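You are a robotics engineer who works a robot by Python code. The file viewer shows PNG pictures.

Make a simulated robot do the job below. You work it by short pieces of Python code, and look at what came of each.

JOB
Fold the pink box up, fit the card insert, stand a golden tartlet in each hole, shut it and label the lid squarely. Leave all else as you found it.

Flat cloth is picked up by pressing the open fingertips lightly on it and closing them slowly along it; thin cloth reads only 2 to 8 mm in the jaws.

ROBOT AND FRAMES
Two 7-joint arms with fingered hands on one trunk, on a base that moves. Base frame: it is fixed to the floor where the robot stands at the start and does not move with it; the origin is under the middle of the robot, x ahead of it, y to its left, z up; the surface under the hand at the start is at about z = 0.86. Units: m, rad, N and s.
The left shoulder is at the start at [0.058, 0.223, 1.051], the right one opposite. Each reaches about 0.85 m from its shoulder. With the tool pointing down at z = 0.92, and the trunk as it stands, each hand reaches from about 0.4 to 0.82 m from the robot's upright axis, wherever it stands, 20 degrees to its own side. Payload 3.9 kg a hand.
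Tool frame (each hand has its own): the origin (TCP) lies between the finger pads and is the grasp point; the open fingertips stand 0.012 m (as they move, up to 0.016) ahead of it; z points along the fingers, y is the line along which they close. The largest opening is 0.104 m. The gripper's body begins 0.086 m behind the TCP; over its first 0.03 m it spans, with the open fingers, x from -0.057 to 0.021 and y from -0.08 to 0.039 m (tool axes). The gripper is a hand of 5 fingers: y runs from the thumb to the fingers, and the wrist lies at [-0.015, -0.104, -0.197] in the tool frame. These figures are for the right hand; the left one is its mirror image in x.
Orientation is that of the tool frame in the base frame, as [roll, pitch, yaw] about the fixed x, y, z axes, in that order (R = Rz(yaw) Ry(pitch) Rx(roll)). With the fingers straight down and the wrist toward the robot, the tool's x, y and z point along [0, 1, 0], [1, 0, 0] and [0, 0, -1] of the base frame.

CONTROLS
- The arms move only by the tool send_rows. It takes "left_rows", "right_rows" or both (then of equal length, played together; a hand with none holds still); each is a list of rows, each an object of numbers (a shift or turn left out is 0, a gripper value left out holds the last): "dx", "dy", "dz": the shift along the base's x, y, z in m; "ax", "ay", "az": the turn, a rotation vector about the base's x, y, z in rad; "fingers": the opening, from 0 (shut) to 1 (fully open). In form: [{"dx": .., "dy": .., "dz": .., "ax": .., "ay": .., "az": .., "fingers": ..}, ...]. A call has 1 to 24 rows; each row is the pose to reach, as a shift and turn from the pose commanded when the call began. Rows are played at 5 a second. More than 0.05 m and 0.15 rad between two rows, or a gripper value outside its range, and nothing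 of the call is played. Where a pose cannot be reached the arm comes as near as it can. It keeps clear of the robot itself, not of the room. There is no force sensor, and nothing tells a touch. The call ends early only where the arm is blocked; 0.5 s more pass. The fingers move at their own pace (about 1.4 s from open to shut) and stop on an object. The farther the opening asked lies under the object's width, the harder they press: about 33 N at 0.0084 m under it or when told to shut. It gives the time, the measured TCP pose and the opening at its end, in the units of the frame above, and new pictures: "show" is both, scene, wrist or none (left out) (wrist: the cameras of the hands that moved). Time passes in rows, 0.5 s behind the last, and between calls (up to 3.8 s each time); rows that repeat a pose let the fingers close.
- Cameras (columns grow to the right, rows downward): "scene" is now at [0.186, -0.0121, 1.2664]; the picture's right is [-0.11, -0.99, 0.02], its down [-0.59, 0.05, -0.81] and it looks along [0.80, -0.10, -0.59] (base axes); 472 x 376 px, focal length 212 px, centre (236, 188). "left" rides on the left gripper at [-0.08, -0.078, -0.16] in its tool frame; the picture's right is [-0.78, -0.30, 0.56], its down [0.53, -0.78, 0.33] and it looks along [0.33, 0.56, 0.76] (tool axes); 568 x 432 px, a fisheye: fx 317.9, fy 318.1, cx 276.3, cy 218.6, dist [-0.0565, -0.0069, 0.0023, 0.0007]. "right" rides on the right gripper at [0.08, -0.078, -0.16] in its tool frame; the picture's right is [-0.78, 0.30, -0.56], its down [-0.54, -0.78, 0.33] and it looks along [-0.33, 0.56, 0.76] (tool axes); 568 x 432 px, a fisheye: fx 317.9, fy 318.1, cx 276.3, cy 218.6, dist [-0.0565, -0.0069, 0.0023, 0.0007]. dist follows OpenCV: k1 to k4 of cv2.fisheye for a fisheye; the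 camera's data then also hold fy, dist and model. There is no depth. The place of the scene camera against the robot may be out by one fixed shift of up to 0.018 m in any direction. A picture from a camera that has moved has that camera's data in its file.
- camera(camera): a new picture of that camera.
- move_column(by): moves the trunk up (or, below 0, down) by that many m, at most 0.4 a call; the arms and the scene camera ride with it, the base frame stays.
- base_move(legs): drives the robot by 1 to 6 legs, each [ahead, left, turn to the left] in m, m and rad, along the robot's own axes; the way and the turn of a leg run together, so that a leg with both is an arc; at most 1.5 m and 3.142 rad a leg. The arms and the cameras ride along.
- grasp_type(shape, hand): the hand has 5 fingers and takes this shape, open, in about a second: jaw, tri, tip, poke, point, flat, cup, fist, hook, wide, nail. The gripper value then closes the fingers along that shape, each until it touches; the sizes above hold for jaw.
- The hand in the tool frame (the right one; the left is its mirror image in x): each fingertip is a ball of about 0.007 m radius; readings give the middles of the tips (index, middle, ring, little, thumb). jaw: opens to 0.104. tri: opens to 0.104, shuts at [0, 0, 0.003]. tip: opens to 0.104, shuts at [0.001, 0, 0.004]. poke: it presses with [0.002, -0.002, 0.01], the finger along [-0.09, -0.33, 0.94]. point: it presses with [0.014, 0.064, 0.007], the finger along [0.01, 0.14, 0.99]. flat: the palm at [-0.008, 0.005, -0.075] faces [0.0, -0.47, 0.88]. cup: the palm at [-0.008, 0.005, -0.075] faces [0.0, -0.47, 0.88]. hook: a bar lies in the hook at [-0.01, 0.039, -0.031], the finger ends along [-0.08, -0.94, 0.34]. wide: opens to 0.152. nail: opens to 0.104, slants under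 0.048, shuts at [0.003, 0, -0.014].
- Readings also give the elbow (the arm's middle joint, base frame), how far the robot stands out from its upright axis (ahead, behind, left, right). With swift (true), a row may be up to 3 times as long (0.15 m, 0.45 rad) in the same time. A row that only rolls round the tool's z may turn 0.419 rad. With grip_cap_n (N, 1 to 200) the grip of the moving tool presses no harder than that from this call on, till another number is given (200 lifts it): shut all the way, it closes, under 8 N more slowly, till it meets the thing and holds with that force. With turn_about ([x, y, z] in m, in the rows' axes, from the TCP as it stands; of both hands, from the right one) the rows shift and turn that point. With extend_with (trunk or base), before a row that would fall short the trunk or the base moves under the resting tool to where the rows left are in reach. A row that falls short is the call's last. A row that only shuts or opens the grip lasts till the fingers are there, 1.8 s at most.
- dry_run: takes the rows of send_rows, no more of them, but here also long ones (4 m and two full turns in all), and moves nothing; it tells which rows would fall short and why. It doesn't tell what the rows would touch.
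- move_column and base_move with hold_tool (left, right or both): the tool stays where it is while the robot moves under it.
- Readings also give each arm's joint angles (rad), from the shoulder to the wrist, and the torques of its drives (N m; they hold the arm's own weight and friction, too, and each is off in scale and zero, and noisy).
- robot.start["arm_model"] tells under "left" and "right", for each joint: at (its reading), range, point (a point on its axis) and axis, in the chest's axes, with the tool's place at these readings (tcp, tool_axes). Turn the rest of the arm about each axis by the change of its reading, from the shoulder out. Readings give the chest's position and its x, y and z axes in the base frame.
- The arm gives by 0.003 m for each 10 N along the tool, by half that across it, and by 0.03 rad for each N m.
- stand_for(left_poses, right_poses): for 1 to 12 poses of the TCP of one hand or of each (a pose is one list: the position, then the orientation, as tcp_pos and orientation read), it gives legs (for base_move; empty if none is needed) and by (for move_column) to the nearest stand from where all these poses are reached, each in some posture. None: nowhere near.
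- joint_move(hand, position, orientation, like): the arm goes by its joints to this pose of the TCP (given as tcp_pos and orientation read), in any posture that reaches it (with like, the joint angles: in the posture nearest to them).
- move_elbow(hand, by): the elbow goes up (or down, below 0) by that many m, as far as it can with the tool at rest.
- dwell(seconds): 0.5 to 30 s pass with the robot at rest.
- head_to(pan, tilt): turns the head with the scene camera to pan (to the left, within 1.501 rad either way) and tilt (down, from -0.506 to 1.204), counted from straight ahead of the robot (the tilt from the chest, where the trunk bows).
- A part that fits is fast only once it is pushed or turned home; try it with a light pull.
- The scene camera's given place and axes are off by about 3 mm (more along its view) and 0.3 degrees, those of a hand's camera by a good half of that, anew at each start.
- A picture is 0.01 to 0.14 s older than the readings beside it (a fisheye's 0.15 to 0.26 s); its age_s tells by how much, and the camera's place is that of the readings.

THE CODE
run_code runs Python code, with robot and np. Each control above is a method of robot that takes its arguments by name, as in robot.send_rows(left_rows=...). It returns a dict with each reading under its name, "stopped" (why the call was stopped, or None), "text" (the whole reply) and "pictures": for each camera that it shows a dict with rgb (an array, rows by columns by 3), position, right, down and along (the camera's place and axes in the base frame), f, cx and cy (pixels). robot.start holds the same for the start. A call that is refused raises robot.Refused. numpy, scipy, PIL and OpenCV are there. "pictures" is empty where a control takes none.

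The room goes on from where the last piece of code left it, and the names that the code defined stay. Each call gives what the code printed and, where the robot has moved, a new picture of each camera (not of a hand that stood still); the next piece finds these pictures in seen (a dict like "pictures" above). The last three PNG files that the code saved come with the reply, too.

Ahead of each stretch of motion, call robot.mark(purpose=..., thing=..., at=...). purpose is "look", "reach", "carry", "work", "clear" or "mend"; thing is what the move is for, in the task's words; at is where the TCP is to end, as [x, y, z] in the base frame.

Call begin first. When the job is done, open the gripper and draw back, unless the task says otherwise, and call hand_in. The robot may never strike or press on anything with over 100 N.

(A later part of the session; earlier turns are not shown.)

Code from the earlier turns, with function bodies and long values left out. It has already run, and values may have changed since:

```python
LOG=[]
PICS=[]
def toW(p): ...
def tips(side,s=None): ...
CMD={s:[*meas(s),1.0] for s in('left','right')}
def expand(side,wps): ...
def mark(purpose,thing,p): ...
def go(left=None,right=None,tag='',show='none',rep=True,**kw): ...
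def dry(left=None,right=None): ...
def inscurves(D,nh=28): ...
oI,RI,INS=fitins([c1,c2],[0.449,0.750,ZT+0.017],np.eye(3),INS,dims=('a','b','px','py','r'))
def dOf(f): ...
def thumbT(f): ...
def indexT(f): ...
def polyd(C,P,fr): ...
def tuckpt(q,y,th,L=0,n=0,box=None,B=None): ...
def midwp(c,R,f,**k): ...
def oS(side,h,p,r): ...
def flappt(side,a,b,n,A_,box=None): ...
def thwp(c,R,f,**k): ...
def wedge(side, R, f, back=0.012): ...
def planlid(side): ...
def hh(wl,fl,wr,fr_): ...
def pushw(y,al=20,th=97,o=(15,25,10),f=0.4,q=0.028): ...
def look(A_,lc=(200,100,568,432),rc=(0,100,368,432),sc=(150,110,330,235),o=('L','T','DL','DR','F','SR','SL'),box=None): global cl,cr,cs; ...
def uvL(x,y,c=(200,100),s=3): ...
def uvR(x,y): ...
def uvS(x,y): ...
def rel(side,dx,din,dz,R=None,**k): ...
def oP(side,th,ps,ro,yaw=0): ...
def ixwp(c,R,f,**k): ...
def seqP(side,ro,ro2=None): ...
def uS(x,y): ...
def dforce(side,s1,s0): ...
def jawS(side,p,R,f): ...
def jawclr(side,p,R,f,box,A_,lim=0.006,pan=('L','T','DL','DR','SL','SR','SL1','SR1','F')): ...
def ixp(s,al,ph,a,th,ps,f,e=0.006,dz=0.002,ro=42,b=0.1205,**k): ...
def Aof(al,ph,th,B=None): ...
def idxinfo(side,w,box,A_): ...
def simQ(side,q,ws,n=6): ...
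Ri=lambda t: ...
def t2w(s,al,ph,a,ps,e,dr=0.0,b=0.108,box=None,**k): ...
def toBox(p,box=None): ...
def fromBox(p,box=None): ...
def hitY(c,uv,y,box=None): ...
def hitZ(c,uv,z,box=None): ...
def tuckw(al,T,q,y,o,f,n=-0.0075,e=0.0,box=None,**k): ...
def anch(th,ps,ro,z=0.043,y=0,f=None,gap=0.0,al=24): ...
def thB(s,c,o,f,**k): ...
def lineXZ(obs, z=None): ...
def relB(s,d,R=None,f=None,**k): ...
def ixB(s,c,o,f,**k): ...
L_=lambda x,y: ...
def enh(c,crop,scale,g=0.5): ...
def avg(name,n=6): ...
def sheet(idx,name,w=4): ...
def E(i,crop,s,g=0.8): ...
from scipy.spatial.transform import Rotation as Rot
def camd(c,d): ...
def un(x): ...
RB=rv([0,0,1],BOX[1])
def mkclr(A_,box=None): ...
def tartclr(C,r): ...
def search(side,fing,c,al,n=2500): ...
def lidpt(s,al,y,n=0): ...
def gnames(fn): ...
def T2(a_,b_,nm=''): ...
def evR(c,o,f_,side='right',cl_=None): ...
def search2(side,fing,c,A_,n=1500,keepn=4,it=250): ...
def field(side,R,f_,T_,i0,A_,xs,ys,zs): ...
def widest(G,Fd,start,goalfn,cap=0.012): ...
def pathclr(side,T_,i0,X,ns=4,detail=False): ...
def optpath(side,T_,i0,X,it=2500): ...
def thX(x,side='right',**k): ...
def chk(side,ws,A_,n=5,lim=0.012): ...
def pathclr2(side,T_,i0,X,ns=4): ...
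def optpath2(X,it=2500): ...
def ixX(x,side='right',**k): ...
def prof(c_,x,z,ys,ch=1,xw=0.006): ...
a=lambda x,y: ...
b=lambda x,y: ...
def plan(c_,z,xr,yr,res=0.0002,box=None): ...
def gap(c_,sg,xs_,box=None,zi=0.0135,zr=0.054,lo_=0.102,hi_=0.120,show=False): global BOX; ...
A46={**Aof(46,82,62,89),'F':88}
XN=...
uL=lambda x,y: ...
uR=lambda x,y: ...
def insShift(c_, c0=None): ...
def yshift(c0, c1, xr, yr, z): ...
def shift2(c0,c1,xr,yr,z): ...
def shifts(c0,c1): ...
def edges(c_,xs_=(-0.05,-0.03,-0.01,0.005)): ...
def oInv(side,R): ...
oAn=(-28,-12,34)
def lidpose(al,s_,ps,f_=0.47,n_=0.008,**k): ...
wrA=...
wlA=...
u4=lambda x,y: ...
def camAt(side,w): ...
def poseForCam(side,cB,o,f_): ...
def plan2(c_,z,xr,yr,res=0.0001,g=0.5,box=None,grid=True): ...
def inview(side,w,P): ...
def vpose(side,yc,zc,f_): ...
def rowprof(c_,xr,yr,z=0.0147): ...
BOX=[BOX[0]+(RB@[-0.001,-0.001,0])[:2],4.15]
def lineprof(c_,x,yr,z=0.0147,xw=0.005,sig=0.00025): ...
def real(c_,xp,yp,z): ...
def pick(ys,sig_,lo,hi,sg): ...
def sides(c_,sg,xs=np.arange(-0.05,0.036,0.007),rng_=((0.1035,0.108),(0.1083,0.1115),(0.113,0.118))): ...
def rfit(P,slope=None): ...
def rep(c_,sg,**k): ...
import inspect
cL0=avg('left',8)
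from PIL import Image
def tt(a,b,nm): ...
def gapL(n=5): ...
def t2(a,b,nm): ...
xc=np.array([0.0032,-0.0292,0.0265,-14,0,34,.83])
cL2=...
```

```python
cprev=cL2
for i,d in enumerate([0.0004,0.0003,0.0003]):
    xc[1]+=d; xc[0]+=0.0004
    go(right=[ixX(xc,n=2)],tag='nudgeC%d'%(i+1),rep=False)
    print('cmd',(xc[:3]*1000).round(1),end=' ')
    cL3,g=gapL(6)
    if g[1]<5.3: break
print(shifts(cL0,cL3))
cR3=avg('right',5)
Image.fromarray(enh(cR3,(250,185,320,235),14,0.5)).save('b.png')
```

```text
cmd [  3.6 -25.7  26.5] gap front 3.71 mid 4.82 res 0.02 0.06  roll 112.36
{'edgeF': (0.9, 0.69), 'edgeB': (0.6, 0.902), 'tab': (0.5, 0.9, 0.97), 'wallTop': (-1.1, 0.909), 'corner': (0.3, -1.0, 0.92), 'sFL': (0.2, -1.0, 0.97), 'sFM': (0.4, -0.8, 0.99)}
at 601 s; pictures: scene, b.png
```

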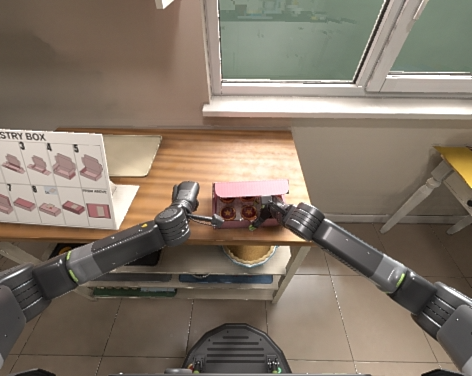

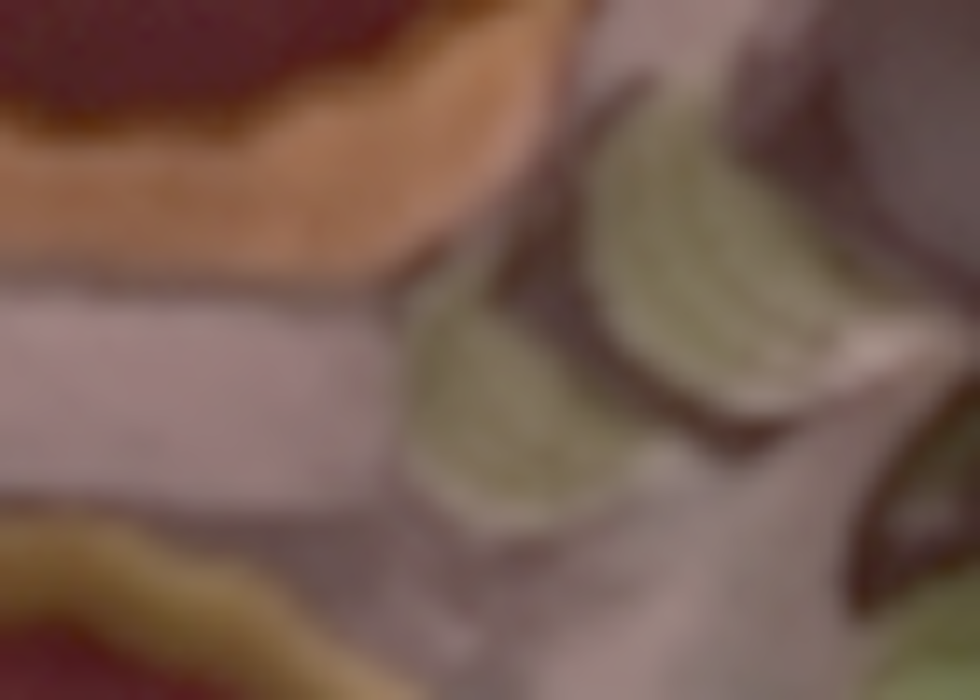

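```python
cL3=avg('left',16); cR3=avg('right',12)
im=plan(cL3,0.0033,(-0.07,0.11),(0.085,0.135),0.00015)
im2=plan(cL3,0.0147,(-0.07,0.11),(0.085,0.135),0.00015)
im3=plan(cL3,0.054,(-0.09,0.09),(0.085,0.135),0.00015)
n=min(im.shape[0],im2.shape[0],im3.shape[0])
Image.fromarray((255*(np.hstack([im[:n],im2[:n],im3[:n]])/255.)**0.6).astype(np.uint8)).save('a.png')
Image.fromarray(enh(cL3,(320,0,568,240),5,0.45)).save('b.png')
Image.fromarray(enh(cR3,(40,120,300,330),5,0.45)).save('c.png')
```

```text
at 601 s; pictures: a.png, b.png, c.png
```

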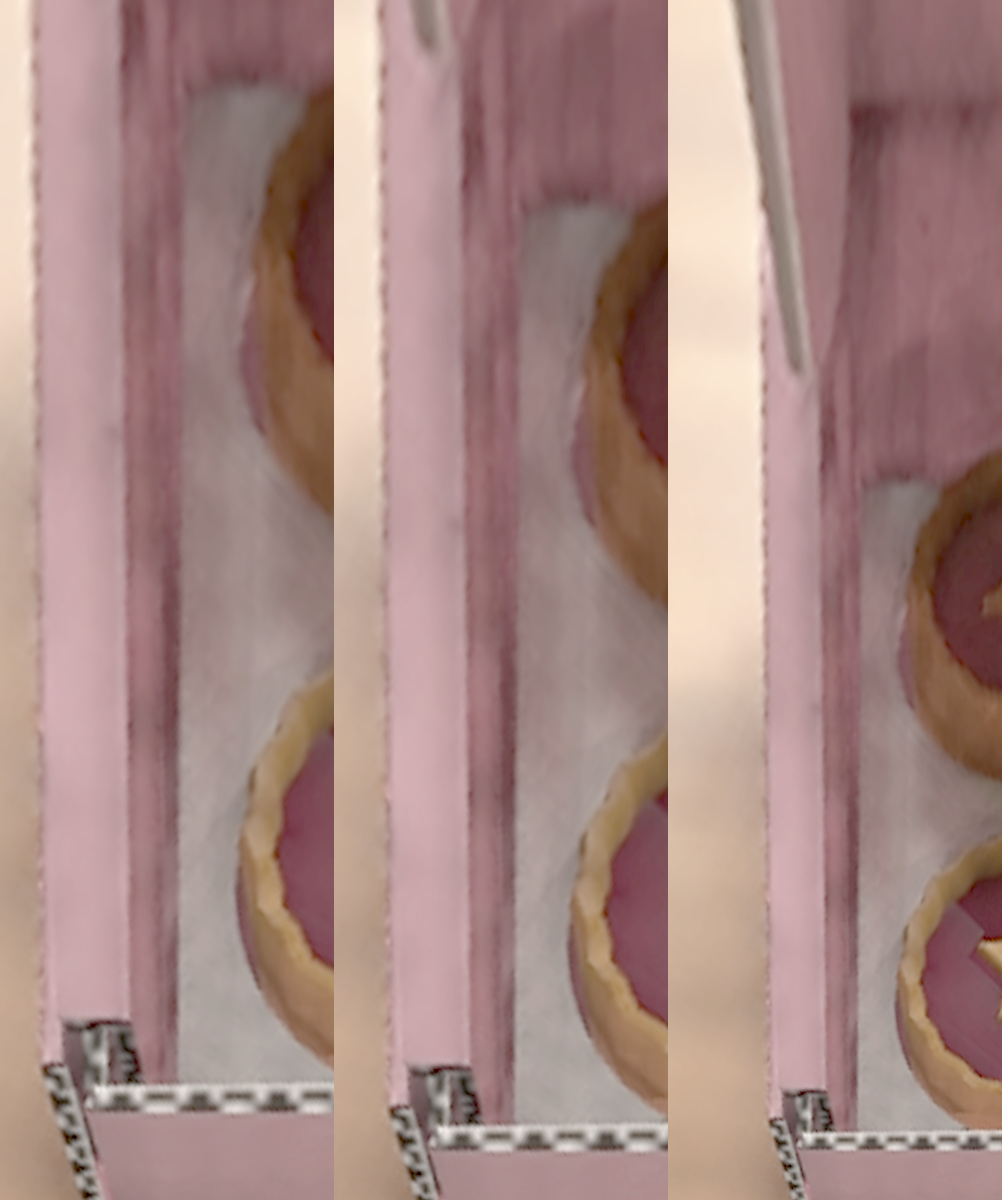

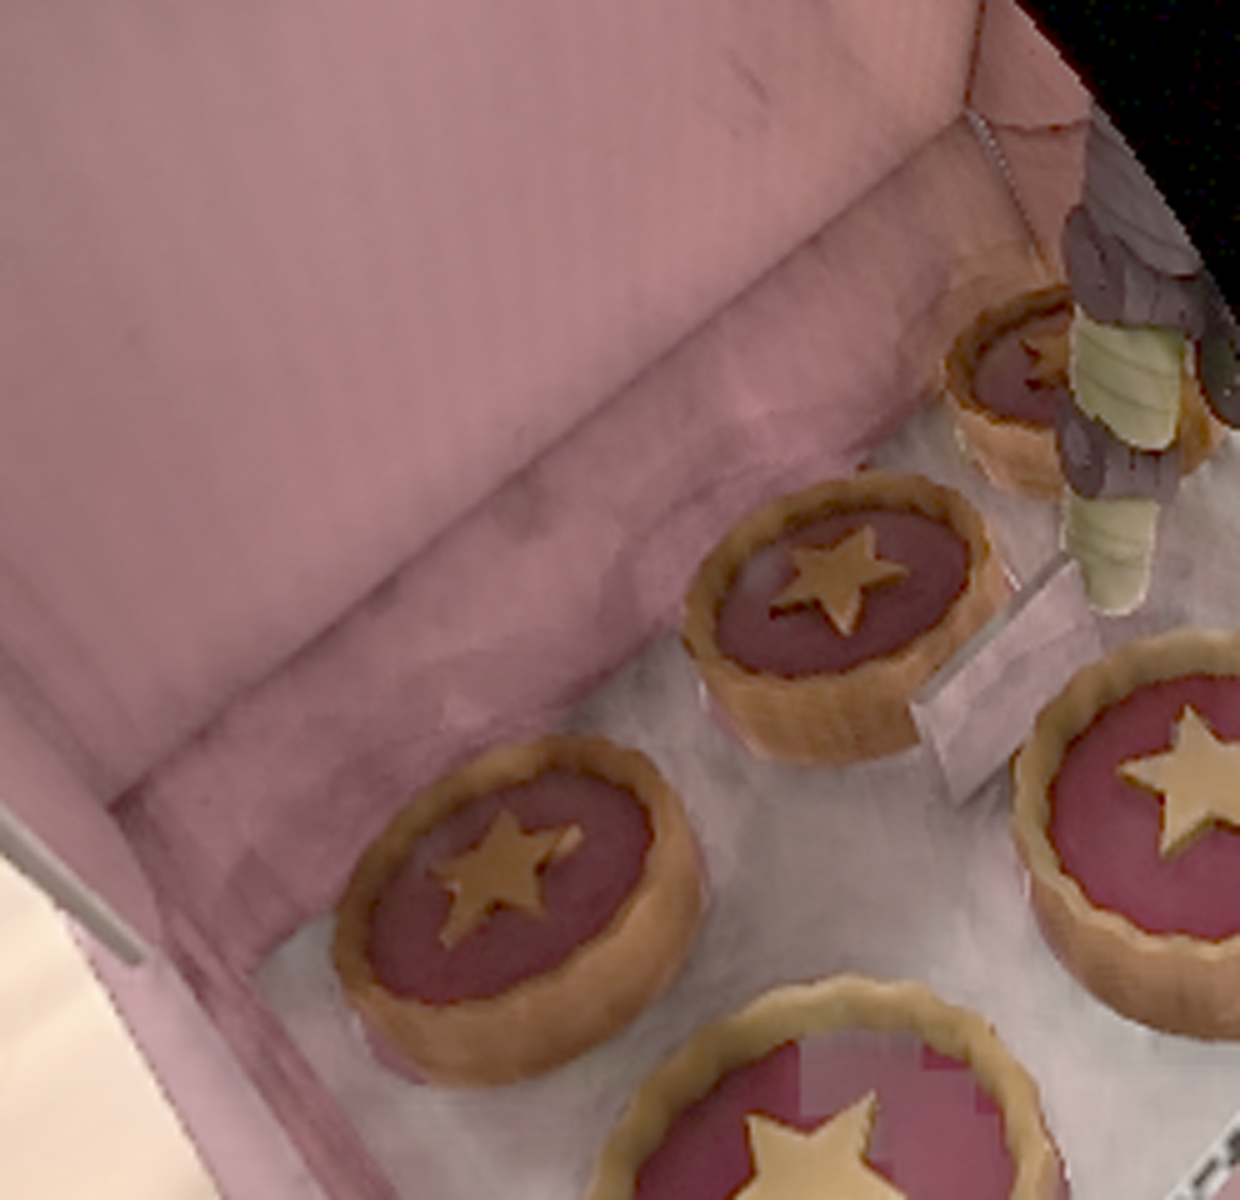

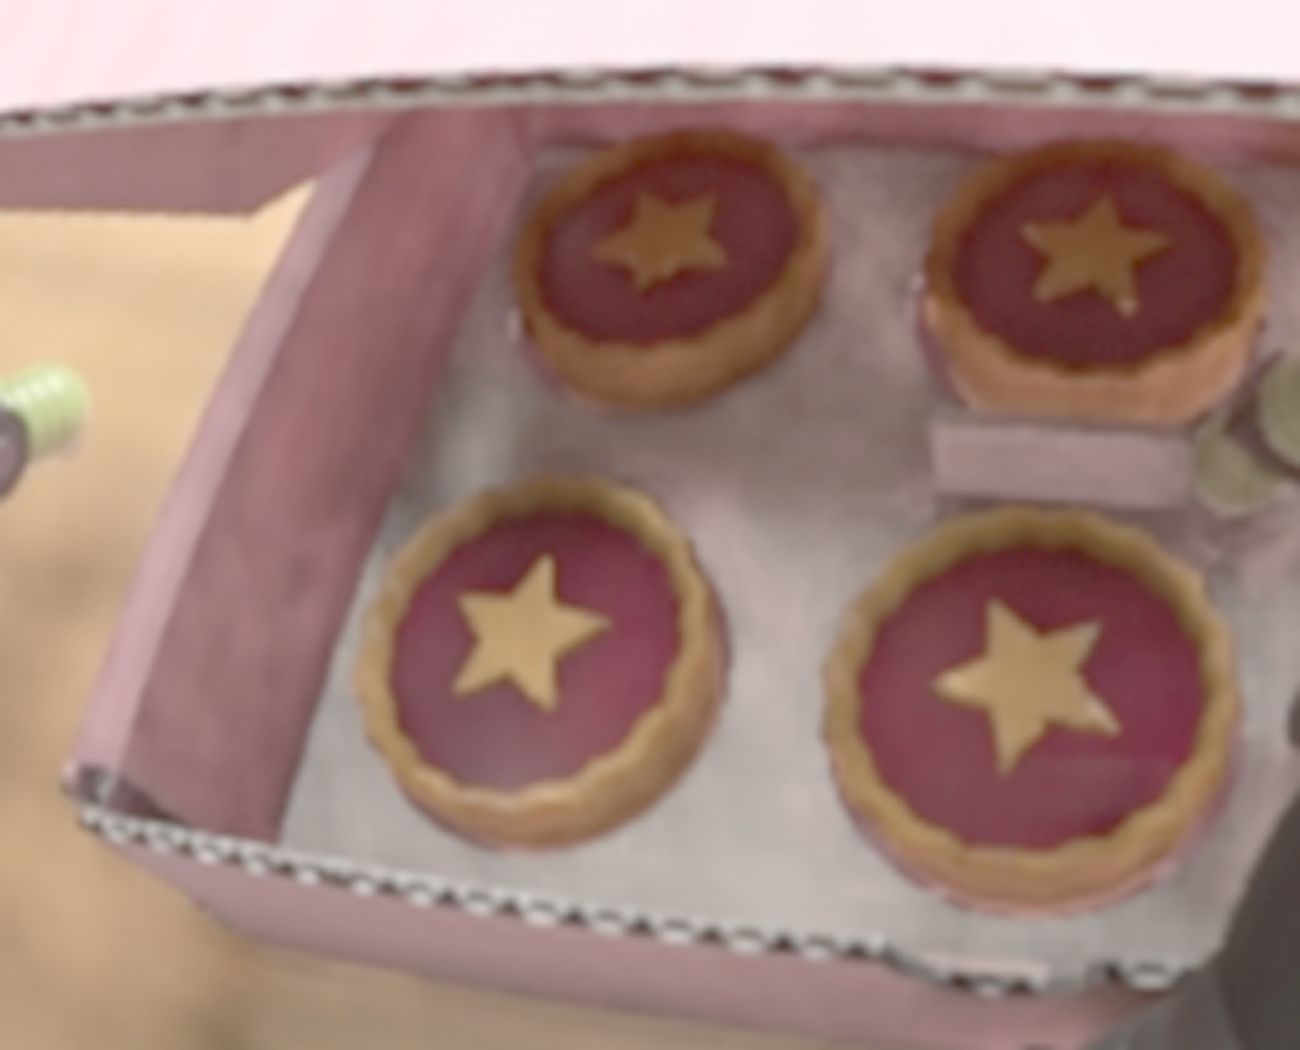

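```python
Image.fromarray(enh(cR3,(190,290,290,350),12,0.6)).save('a.png')
im=plan(cR3,0.0147,(-0.095,-0.055),(-0.03,0.07),0.0001)
Image.fromarray(im).save('b.png')
print(toBox(cR3['position']))
```

```text
[-0.1288 -0.0178  0.2051]
at 601 s; pictures: a.png, b.png
```

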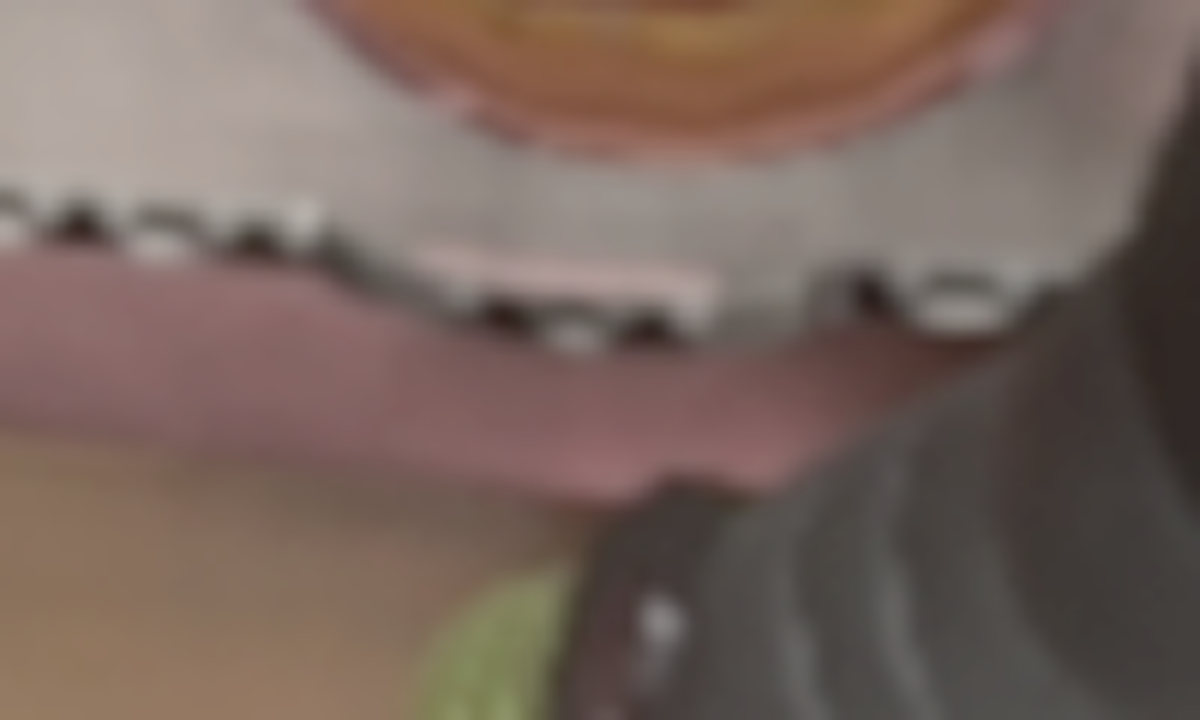

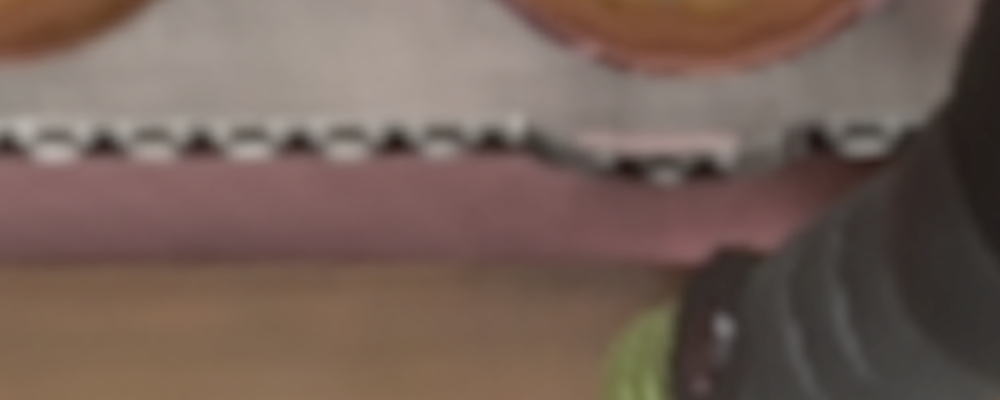

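```python
ws=[ixX([0.0032,-0.031,0.0285,-14,0,34,.83],n=2),ixX([0.0,-0.040,0.036,-14,2,34,.83],n=2)]
mark('clear','card insert',ws[-1]['p'])
go(right=ws,tag='offTab',rep=False)
cL4,g=gapL(14); rep(cL4,1)
print(shifts(cL3,cL4))
print([ (toBox(w['p']).round(3),w['f']) for w in wrA]); print([ (toBox(w['p']).round(3),w['f']) for w in wlA])
```

```text
gap front 3.67 mid 4.77 res 0.02 0.06  roll 112.42
roll [113.8 111.7 111.7 111.7 111.8 111.8 111.9 112.  112.  112.1 112.1 112.2 112.2]
bot [111.6 111.9 112.2 112.  110.4 110.5 110.6 110.6 110.8 110.8 112.2 112.2 110.6]
ins [108.  108.  107.9 107.9 107.9 107.9 107.8 107.8 107.7 107.7 107.6 107.4 107.3]
slopes 0.0094 -0.0071 res [0.02 0.06 0.71]
-0.055 roll-ins 3.67 bot-ins 2.24 at deck 2.59
0.011 roll-ins 4.77 bot-ins 3.34 at deck 3.68
{'edgeF': (0.2, 0.984), 'edgeB': (0.1, 0.973), 'tab': (0.1, 0.1, 0.98), 'wallTop': (0.1, 0.961), 'corner': (0.1, 0.1, 0.99), 'sFL': (0.0, 0.1, 0.99), 'sFM': (0.0, 0.0, 1.0)}
[(array([-0.088, -0.171,  0.107]), 0.6), (array([ 0.094, -0.161,  0.106]), 0.35), (array([ 0.129, -0.069,  0.081]), 0.31), (array([0.125, 0.006, 0.052]), 0.31), (array([0.115, 0.014, 0.049]), 0.31)]
[(array([-0.038,  0.153,  0.054]), 0.45), (array([-0.045,  0.161,  0.154]), 0.47), (array([-0.046,  0.126,  0.201]), 0.47), (array([-0.036, -0.009,  0.197]), 0.47), (array([-0.033, -0.014,  0.174]), 0.47), (array([-0.048, -0.014,  0.158]), 0.47), (array([-0.061, -0.014,  0.14 ]), 0.47), (array([-0.072, -0.014,  0.119]), 0.47)]
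at 603 s; pictures: scene, right
```

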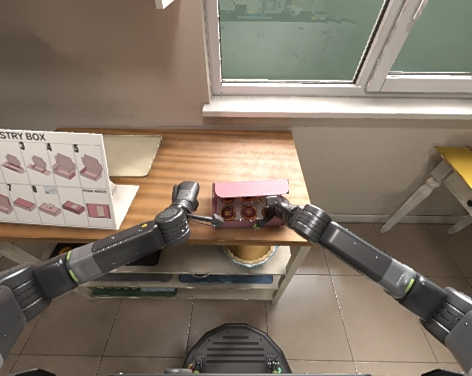

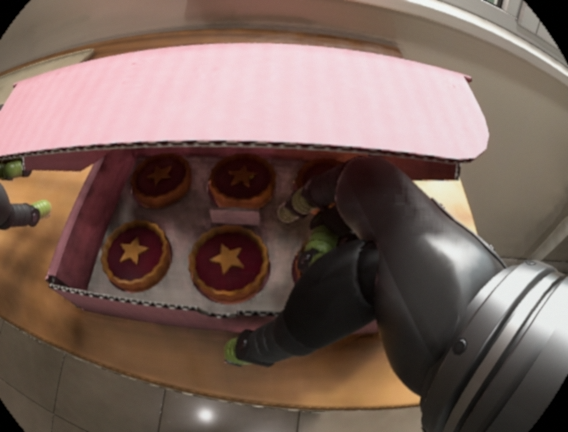

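```python
exR=[ixX(XN[2],v=0.018),ixX(XN[1]+[0.001,0,-0.001,0,0,0,0],v=0.025),ixX([-0.08,-0.11,0.088,-20,14,37,.83],v=0.03)]
BOXo=[BOX[0].copy(),BOX[1]]; RBo=RB.copy()
cN=fromBox([0.002,-0.0008,0])[:2]; Rd=Rot.from_euler('z',0.55,degrees=True).as_matrix()
def mv(w):
    o=np.r_[BOXo[0],0]; w=dict(w); w['p']=np.r_[cN,0]+Rd@(w['p']-o); w['R']=Rd@w['R']; return w
wrB=[mv(w) for w in wrA]; wlB=[mv(w) for w in wlA]
BOX=[cN,BOXo[1]+0.55]; RB=Rd@RBo
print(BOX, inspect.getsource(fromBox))
print([(w['v'],w['w'],w['n']) for w in wrB],[(w['v'],w['w'],w['n']) for w in wlB])
wr=exR+wrB; wl=wlB[1:]
print('R',chk('right',wr,A46)); print('L',chk('left',wl[:3],A46))
er=expand('right',wr); el=expand('left',wl); print(len(er),len(el))
print([ (toBox(w['p']+w['R']@indexT(w['f'])).round(3)) for w in wl])
print([ (toBox(w['p']+w['R']@thumbT(w['f'])).round(3)) for w in wr])
for i in (229,230,231,232,233,235):
    l=LOG[i][1]
    o=[]
    for s in('left','right'):
        R_=Rot.from_euler('xyz',l[s+'_orientation']).as_matrix(); T=np.array(l[s+'_fingertips'])
        o+=[toBox(toW(np.array(l[s+'_tcp_pos'])+R_@T[k])).round(4) for k in((0,4) if s=='left' else (4,))]
    print(LOG[i][0],l['t'],o)
```

```text
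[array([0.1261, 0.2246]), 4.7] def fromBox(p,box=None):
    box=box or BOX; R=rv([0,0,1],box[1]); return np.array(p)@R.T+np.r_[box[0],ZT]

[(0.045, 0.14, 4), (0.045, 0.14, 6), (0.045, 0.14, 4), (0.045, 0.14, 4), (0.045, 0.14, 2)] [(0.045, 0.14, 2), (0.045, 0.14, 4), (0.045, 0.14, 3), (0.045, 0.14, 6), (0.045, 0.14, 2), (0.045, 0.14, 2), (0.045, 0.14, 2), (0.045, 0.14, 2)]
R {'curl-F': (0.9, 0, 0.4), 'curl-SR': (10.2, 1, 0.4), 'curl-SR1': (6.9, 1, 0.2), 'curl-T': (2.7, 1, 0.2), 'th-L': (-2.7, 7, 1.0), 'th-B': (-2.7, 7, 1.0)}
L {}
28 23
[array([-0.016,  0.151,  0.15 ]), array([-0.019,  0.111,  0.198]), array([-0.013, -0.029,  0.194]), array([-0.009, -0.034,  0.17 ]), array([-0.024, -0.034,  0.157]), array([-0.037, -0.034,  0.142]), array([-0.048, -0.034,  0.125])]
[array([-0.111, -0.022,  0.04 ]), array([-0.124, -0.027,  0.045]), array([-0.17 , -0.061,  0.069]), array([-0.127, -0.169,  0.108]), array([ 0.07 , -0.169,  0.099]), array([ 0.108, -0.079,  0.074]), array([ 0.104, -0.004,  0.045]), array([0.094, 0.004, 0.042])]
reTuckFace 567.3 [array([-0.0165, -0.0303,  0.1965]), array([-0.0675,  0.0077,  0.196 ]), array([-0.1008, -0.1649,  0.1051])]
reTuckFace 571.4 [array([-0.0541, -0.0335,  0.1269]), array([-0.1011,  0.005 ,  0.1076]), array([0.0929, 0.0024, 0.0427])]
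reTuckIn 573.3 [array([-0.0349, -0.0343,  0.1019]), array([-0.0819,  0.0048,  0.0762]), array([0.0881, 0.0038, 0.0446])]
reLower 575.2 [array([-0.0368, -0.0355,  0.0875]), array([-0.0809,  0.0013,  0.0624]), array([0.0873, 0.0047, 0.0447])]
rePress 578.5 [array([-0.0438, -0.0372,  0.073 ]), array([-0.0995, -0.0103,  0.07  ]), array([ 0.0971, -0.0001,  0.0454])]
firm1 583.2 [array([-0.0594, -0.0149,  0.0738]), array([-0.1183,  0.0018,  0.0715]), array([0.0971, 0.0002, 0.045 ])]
at 603 s; pictures: none, as the robot has not moved
```

```python
wl=[dict(w) for w in wlB[1:]]; wl[0]['n']=7; wl[1]['n']=4; wl[2]['n']=7
exR[0]=ixX(XN[2]+[0,0,0.001,0,0,0,0],v=0.018); wr=exR+wrB
er=expand('right',wr); el=expand('left',wl); print(len(er),len(el))
d=[];dc=[]
for i in range(max(len(er),len(el))):
    a=el[min(i,len(el)-1)]; b=er[min(i,len(er)-1)]
    d.append(hh(dict(p=a[0],R=a[1]),a[2],dict(p=b[0],R=b[1]),b[2]))
    dc.append(round(float(np.linalg.norm(a[0]+a[1]@[-0.08,-0.078,-0.16]-b[0]-b[1]@[0.08,-0.078,-0.16])),3))
print(d); print(dc)
print(dry(left=wl,right=wr))
```

```text
28 26
[0.105, 0.114, 0.125, 0.141, 0.16, 0.201, 0.242, 0.255, 0.266, 0.27, 0.274, 0.266, 0.241, 0.219, 0.202, 0.19, 0.177, 0.167, 0.145, 0.125, 0.106, 0.092, 0.08, 0.071, 0.065, 0.063, 0.057, 0.05]
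[0.152, 0.161, 0.171, 0.187, 0.206, 0.246, 0.287, 0.305, 0.324, 0.343, 0.363, 0.367, 0.352, 0.338, 0.326, 0.316, 0.308, 0.303, 0.281, 0.26, 0.251, 0.246, 0.242, 0.24, 0.24, 0.242, 0.237, 0.231]
left every row is in reach
right every row is in reach
True
at 603 s; pictures: scene
```

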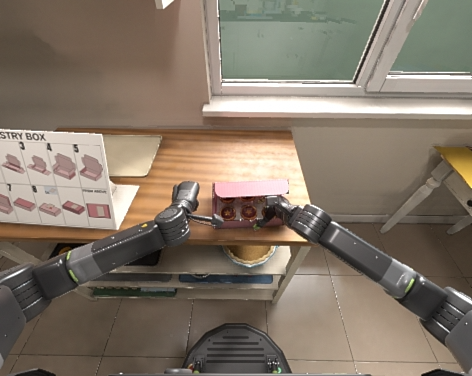

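```python
mark('work','lid of the pink box',wl[-1]['p'])
go(left=wl,right=wr,tag='reTuckFace2')
for s in('left','right'): print(s,[toBox(t).round(4) for t in tips(s)[[0,4]]])
A26=dict(A46); A26['L']=64
look(A26,lc=(100,100,568,432),rc=(0,50,500,432),sc=(190,160,330,245))
```

```text
reTuckFace2 rows 28 t 610.6
left tcp [0.0522 0.2025 0.9809] meas-cmd mm [-3.5 -2.5  0.3] rot deg [-0.1 -0.4  0.3] w 0.0484 q [0.815, 0.511, -1.164, 1.906, 0.634, -0.78, 0.789] elbow [-0.16  0.63  1.08]
   tips [[0.0775, 0.1854, 0.9858], [0.0522, 0.2323, 1.0177], [0.0589, 0.25, 1.019], [0.0656, 0.2614, 1.0217], [0.0259, 0.2189, 0.9687]]
right tcp [0.2391 0.248  0.9101] meas-cmd mm [-0.7  0.  -0.1] rot deg [-0.   0.  -0.2] w 0.0328 q [0.983, 0.237, -0.958, 0.777, 1.646, -0.766, -0.417] elbow [-0.09 -0.02  1.1 ]
   tips [[0.2573, 0.2624, 0.9099], [0.2458, 0.216, 0.9463], [0.254, 0.2005, 0.9444], [0.2607, 0.1888, 0.945], [0.2189, 0.2368, 0.9028]]
left [array([-0.0517, -0.035 ,  0.1246]), array([-0.1003,  0.0026,  0.1075])]
right [array([0.1339, 0.027 , 0.0487]), array([0.0935, 0.0045, 0.0416])]
at 611 s; pictures: scene, right, left, s.png, l.png, r.png
```

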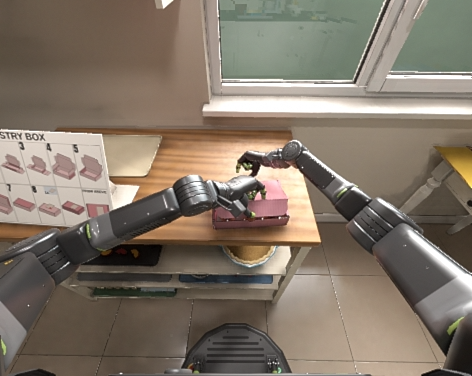

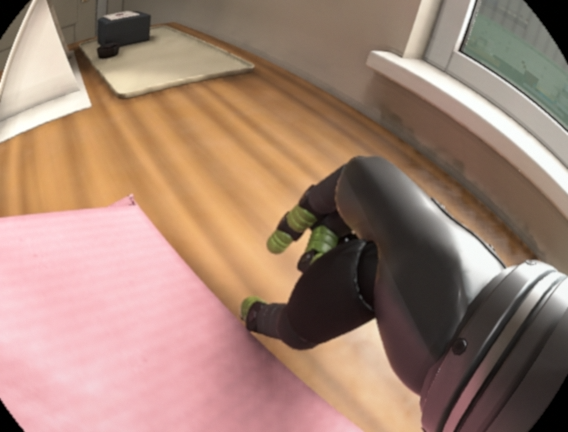

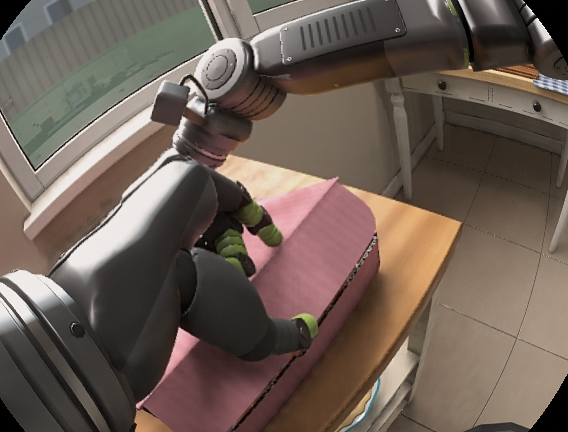

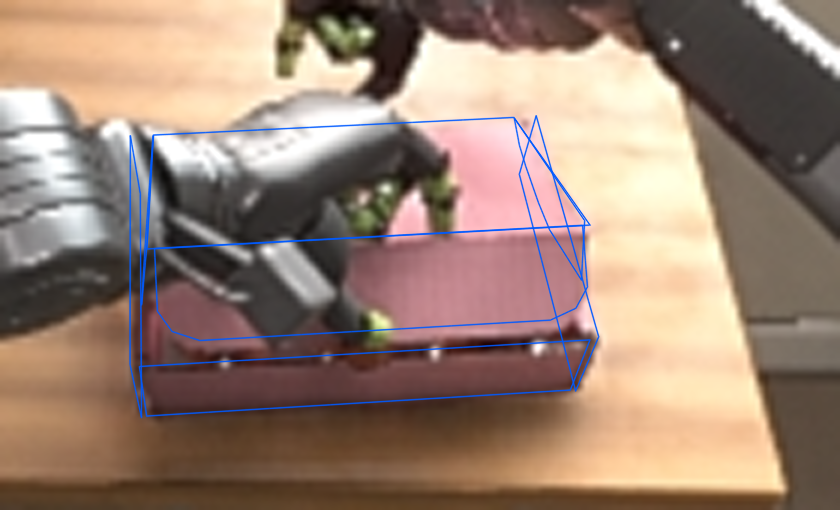

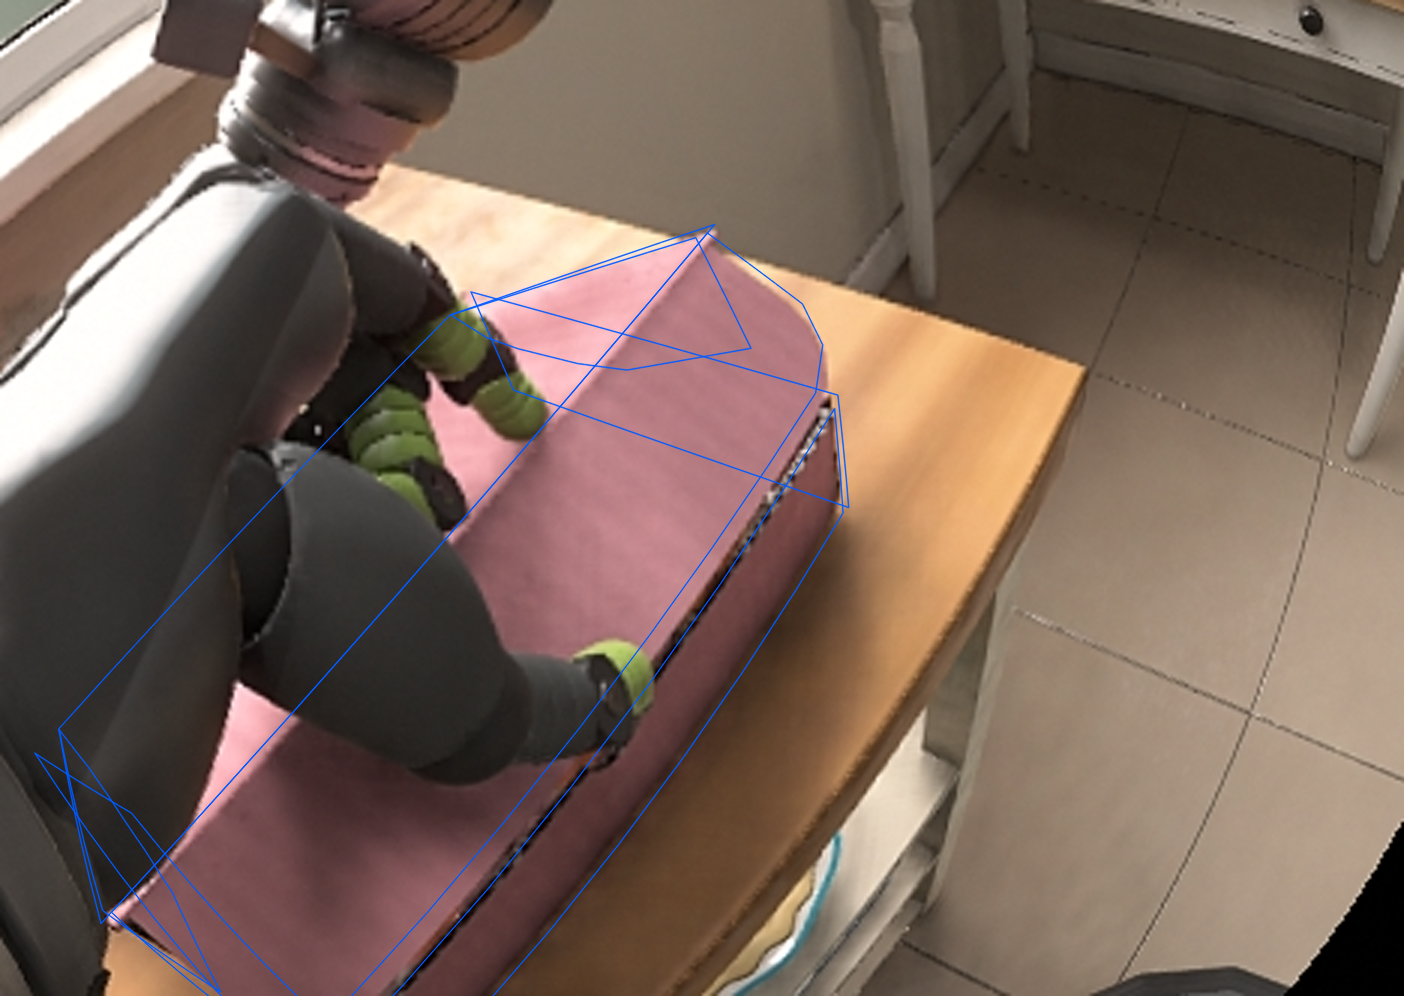

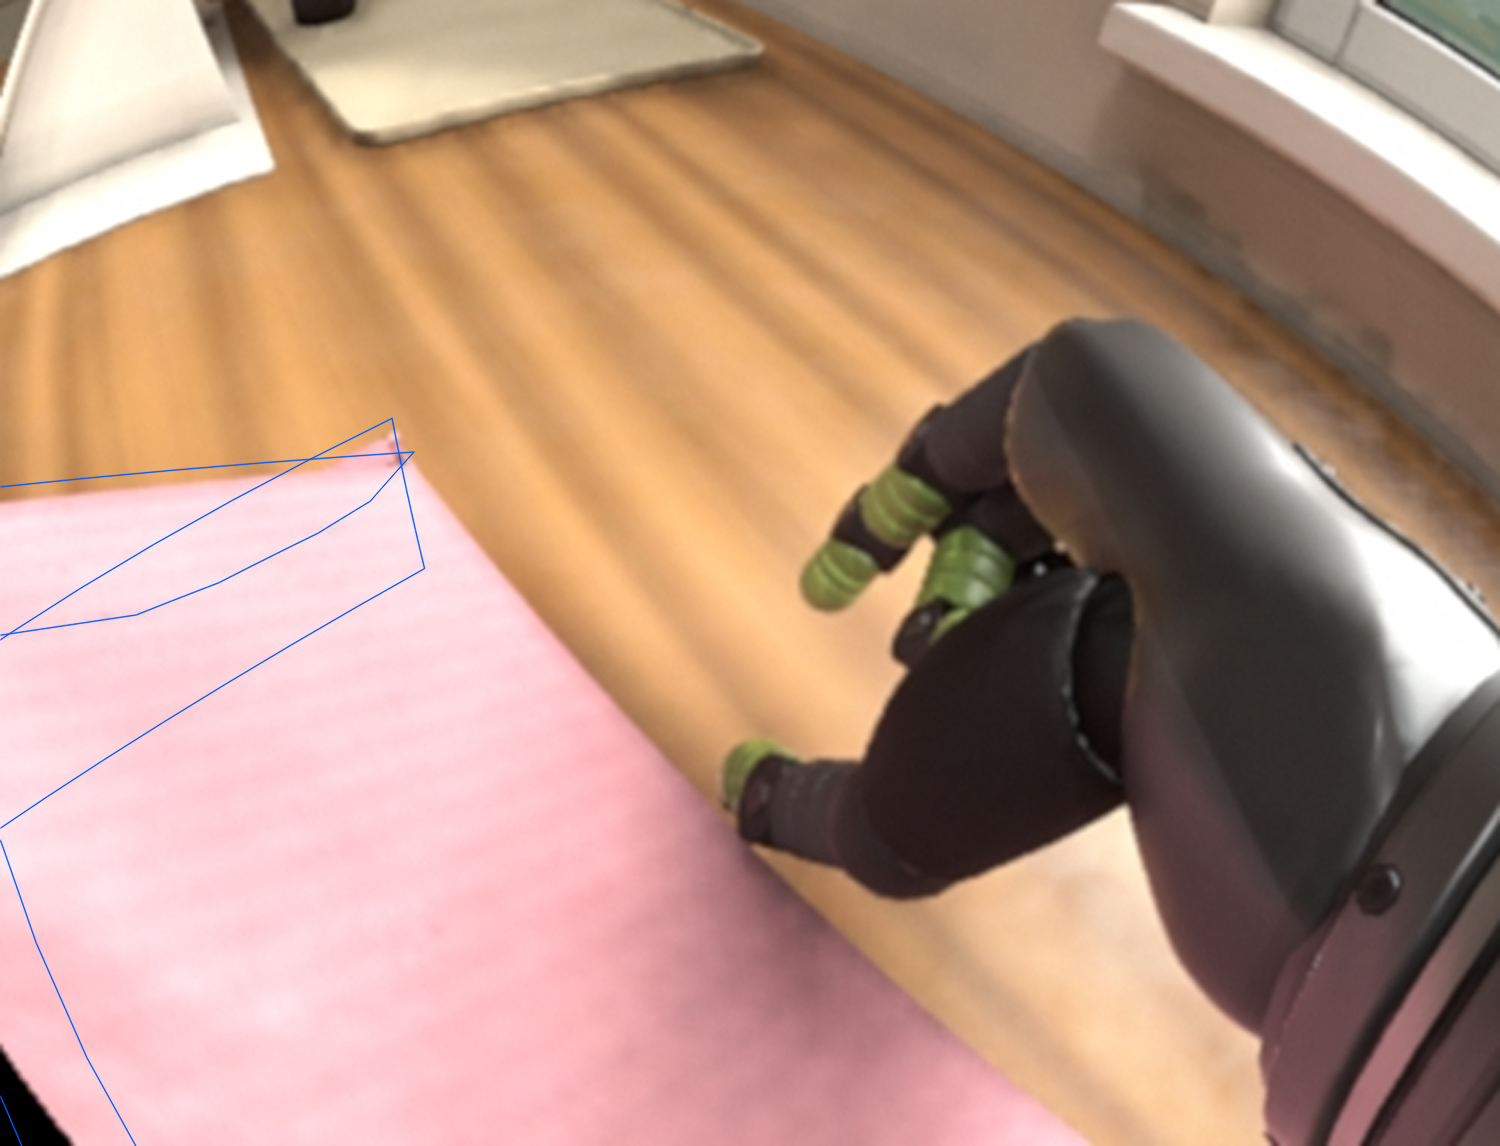

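```python
oT=(-36,-30,34)
wl=[thB('left',(-0.079,0,0.091),oT,0.47,n=4),thB('left',(-0.0775,0,0.076),oT,0.47,n=3)]
wr=[thB('right',(0.089,0.003,0.043),oAn,0.31,n=2)]
print(np.round((wr[0]['p']-CMD['right'][0])*1000,1),np.round((wl[0]['p']-CMD['left'][0])*1000,1),dry(left=wl,right=wr))
mark('work','lid of the pink box',wl[-1]['p'])
go(left=wl,right=wr,tag='reTuckIn2')
for s in('left','right'): print(s,[toBox(t).round(4) for t in tips(s)[[0,4]]])
A18=dict(A46); A18['L']=72; A18['T']=90; A18['F']=85
look(A18,lc=(100,100,568,432),rc=(0,50,500,432),sc=(190,160,330,245))
```

```text
left every row is in reach
right every row is in reach
[-4.1 -1.6  0. ] [ 18.9  -0.7 -13.7] True
reTuckIn2 rows 7 t 612.5
left tcp [0.0719 0.2023 0.9538] meas-cmd mm [-4.2 -2.1  1.8] rot deg [-0.4 -0.2  0.2] w 0.05 q [0.735, 0.489, -1.164, 1.834, 0.445, -0.651, 0.745] elbow [-0.17  0.62  1.06]
   tips [[0.0964, 0.1845, 0.9633], [0.0662, 0.2318, 0.9904], [0.0727, 0.2495, 0.9929], [0.0789, 0.2609, 0.9966], [0.0466, 0.2184, 0.938]]
right tcp [0.2362 0.2483 0.9107] meas-cmd mm [0.5 2.  0.5] rot deg [ 0.2  0.3 -0.1] w 0.0317 q [0.977, 0.25, -0.962, 0.803, 1.639, -0.768, -0.398] elbow [-0.1  -0.03  1.1 ]
   tips [[0.2544, 0.2628, 0.9105], [0.2432, 0.2162, 0.9468], [0.2514, 0.2008, 0.9448], [0.2581, 0.189, 0.9453], [0.2176, 0.2362, 0.9028]]
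left [array([-0.0329, -0.0375,  0.1021]), array([-0.0797,  0.0003,  0.0768])]
right [array([0.131 , 0.0275, 0.0493]), array([0.0921, 0.0041, 0.0416])]
at 613 s; pictures: scene, right, left, s.png, l.png, r.png
```

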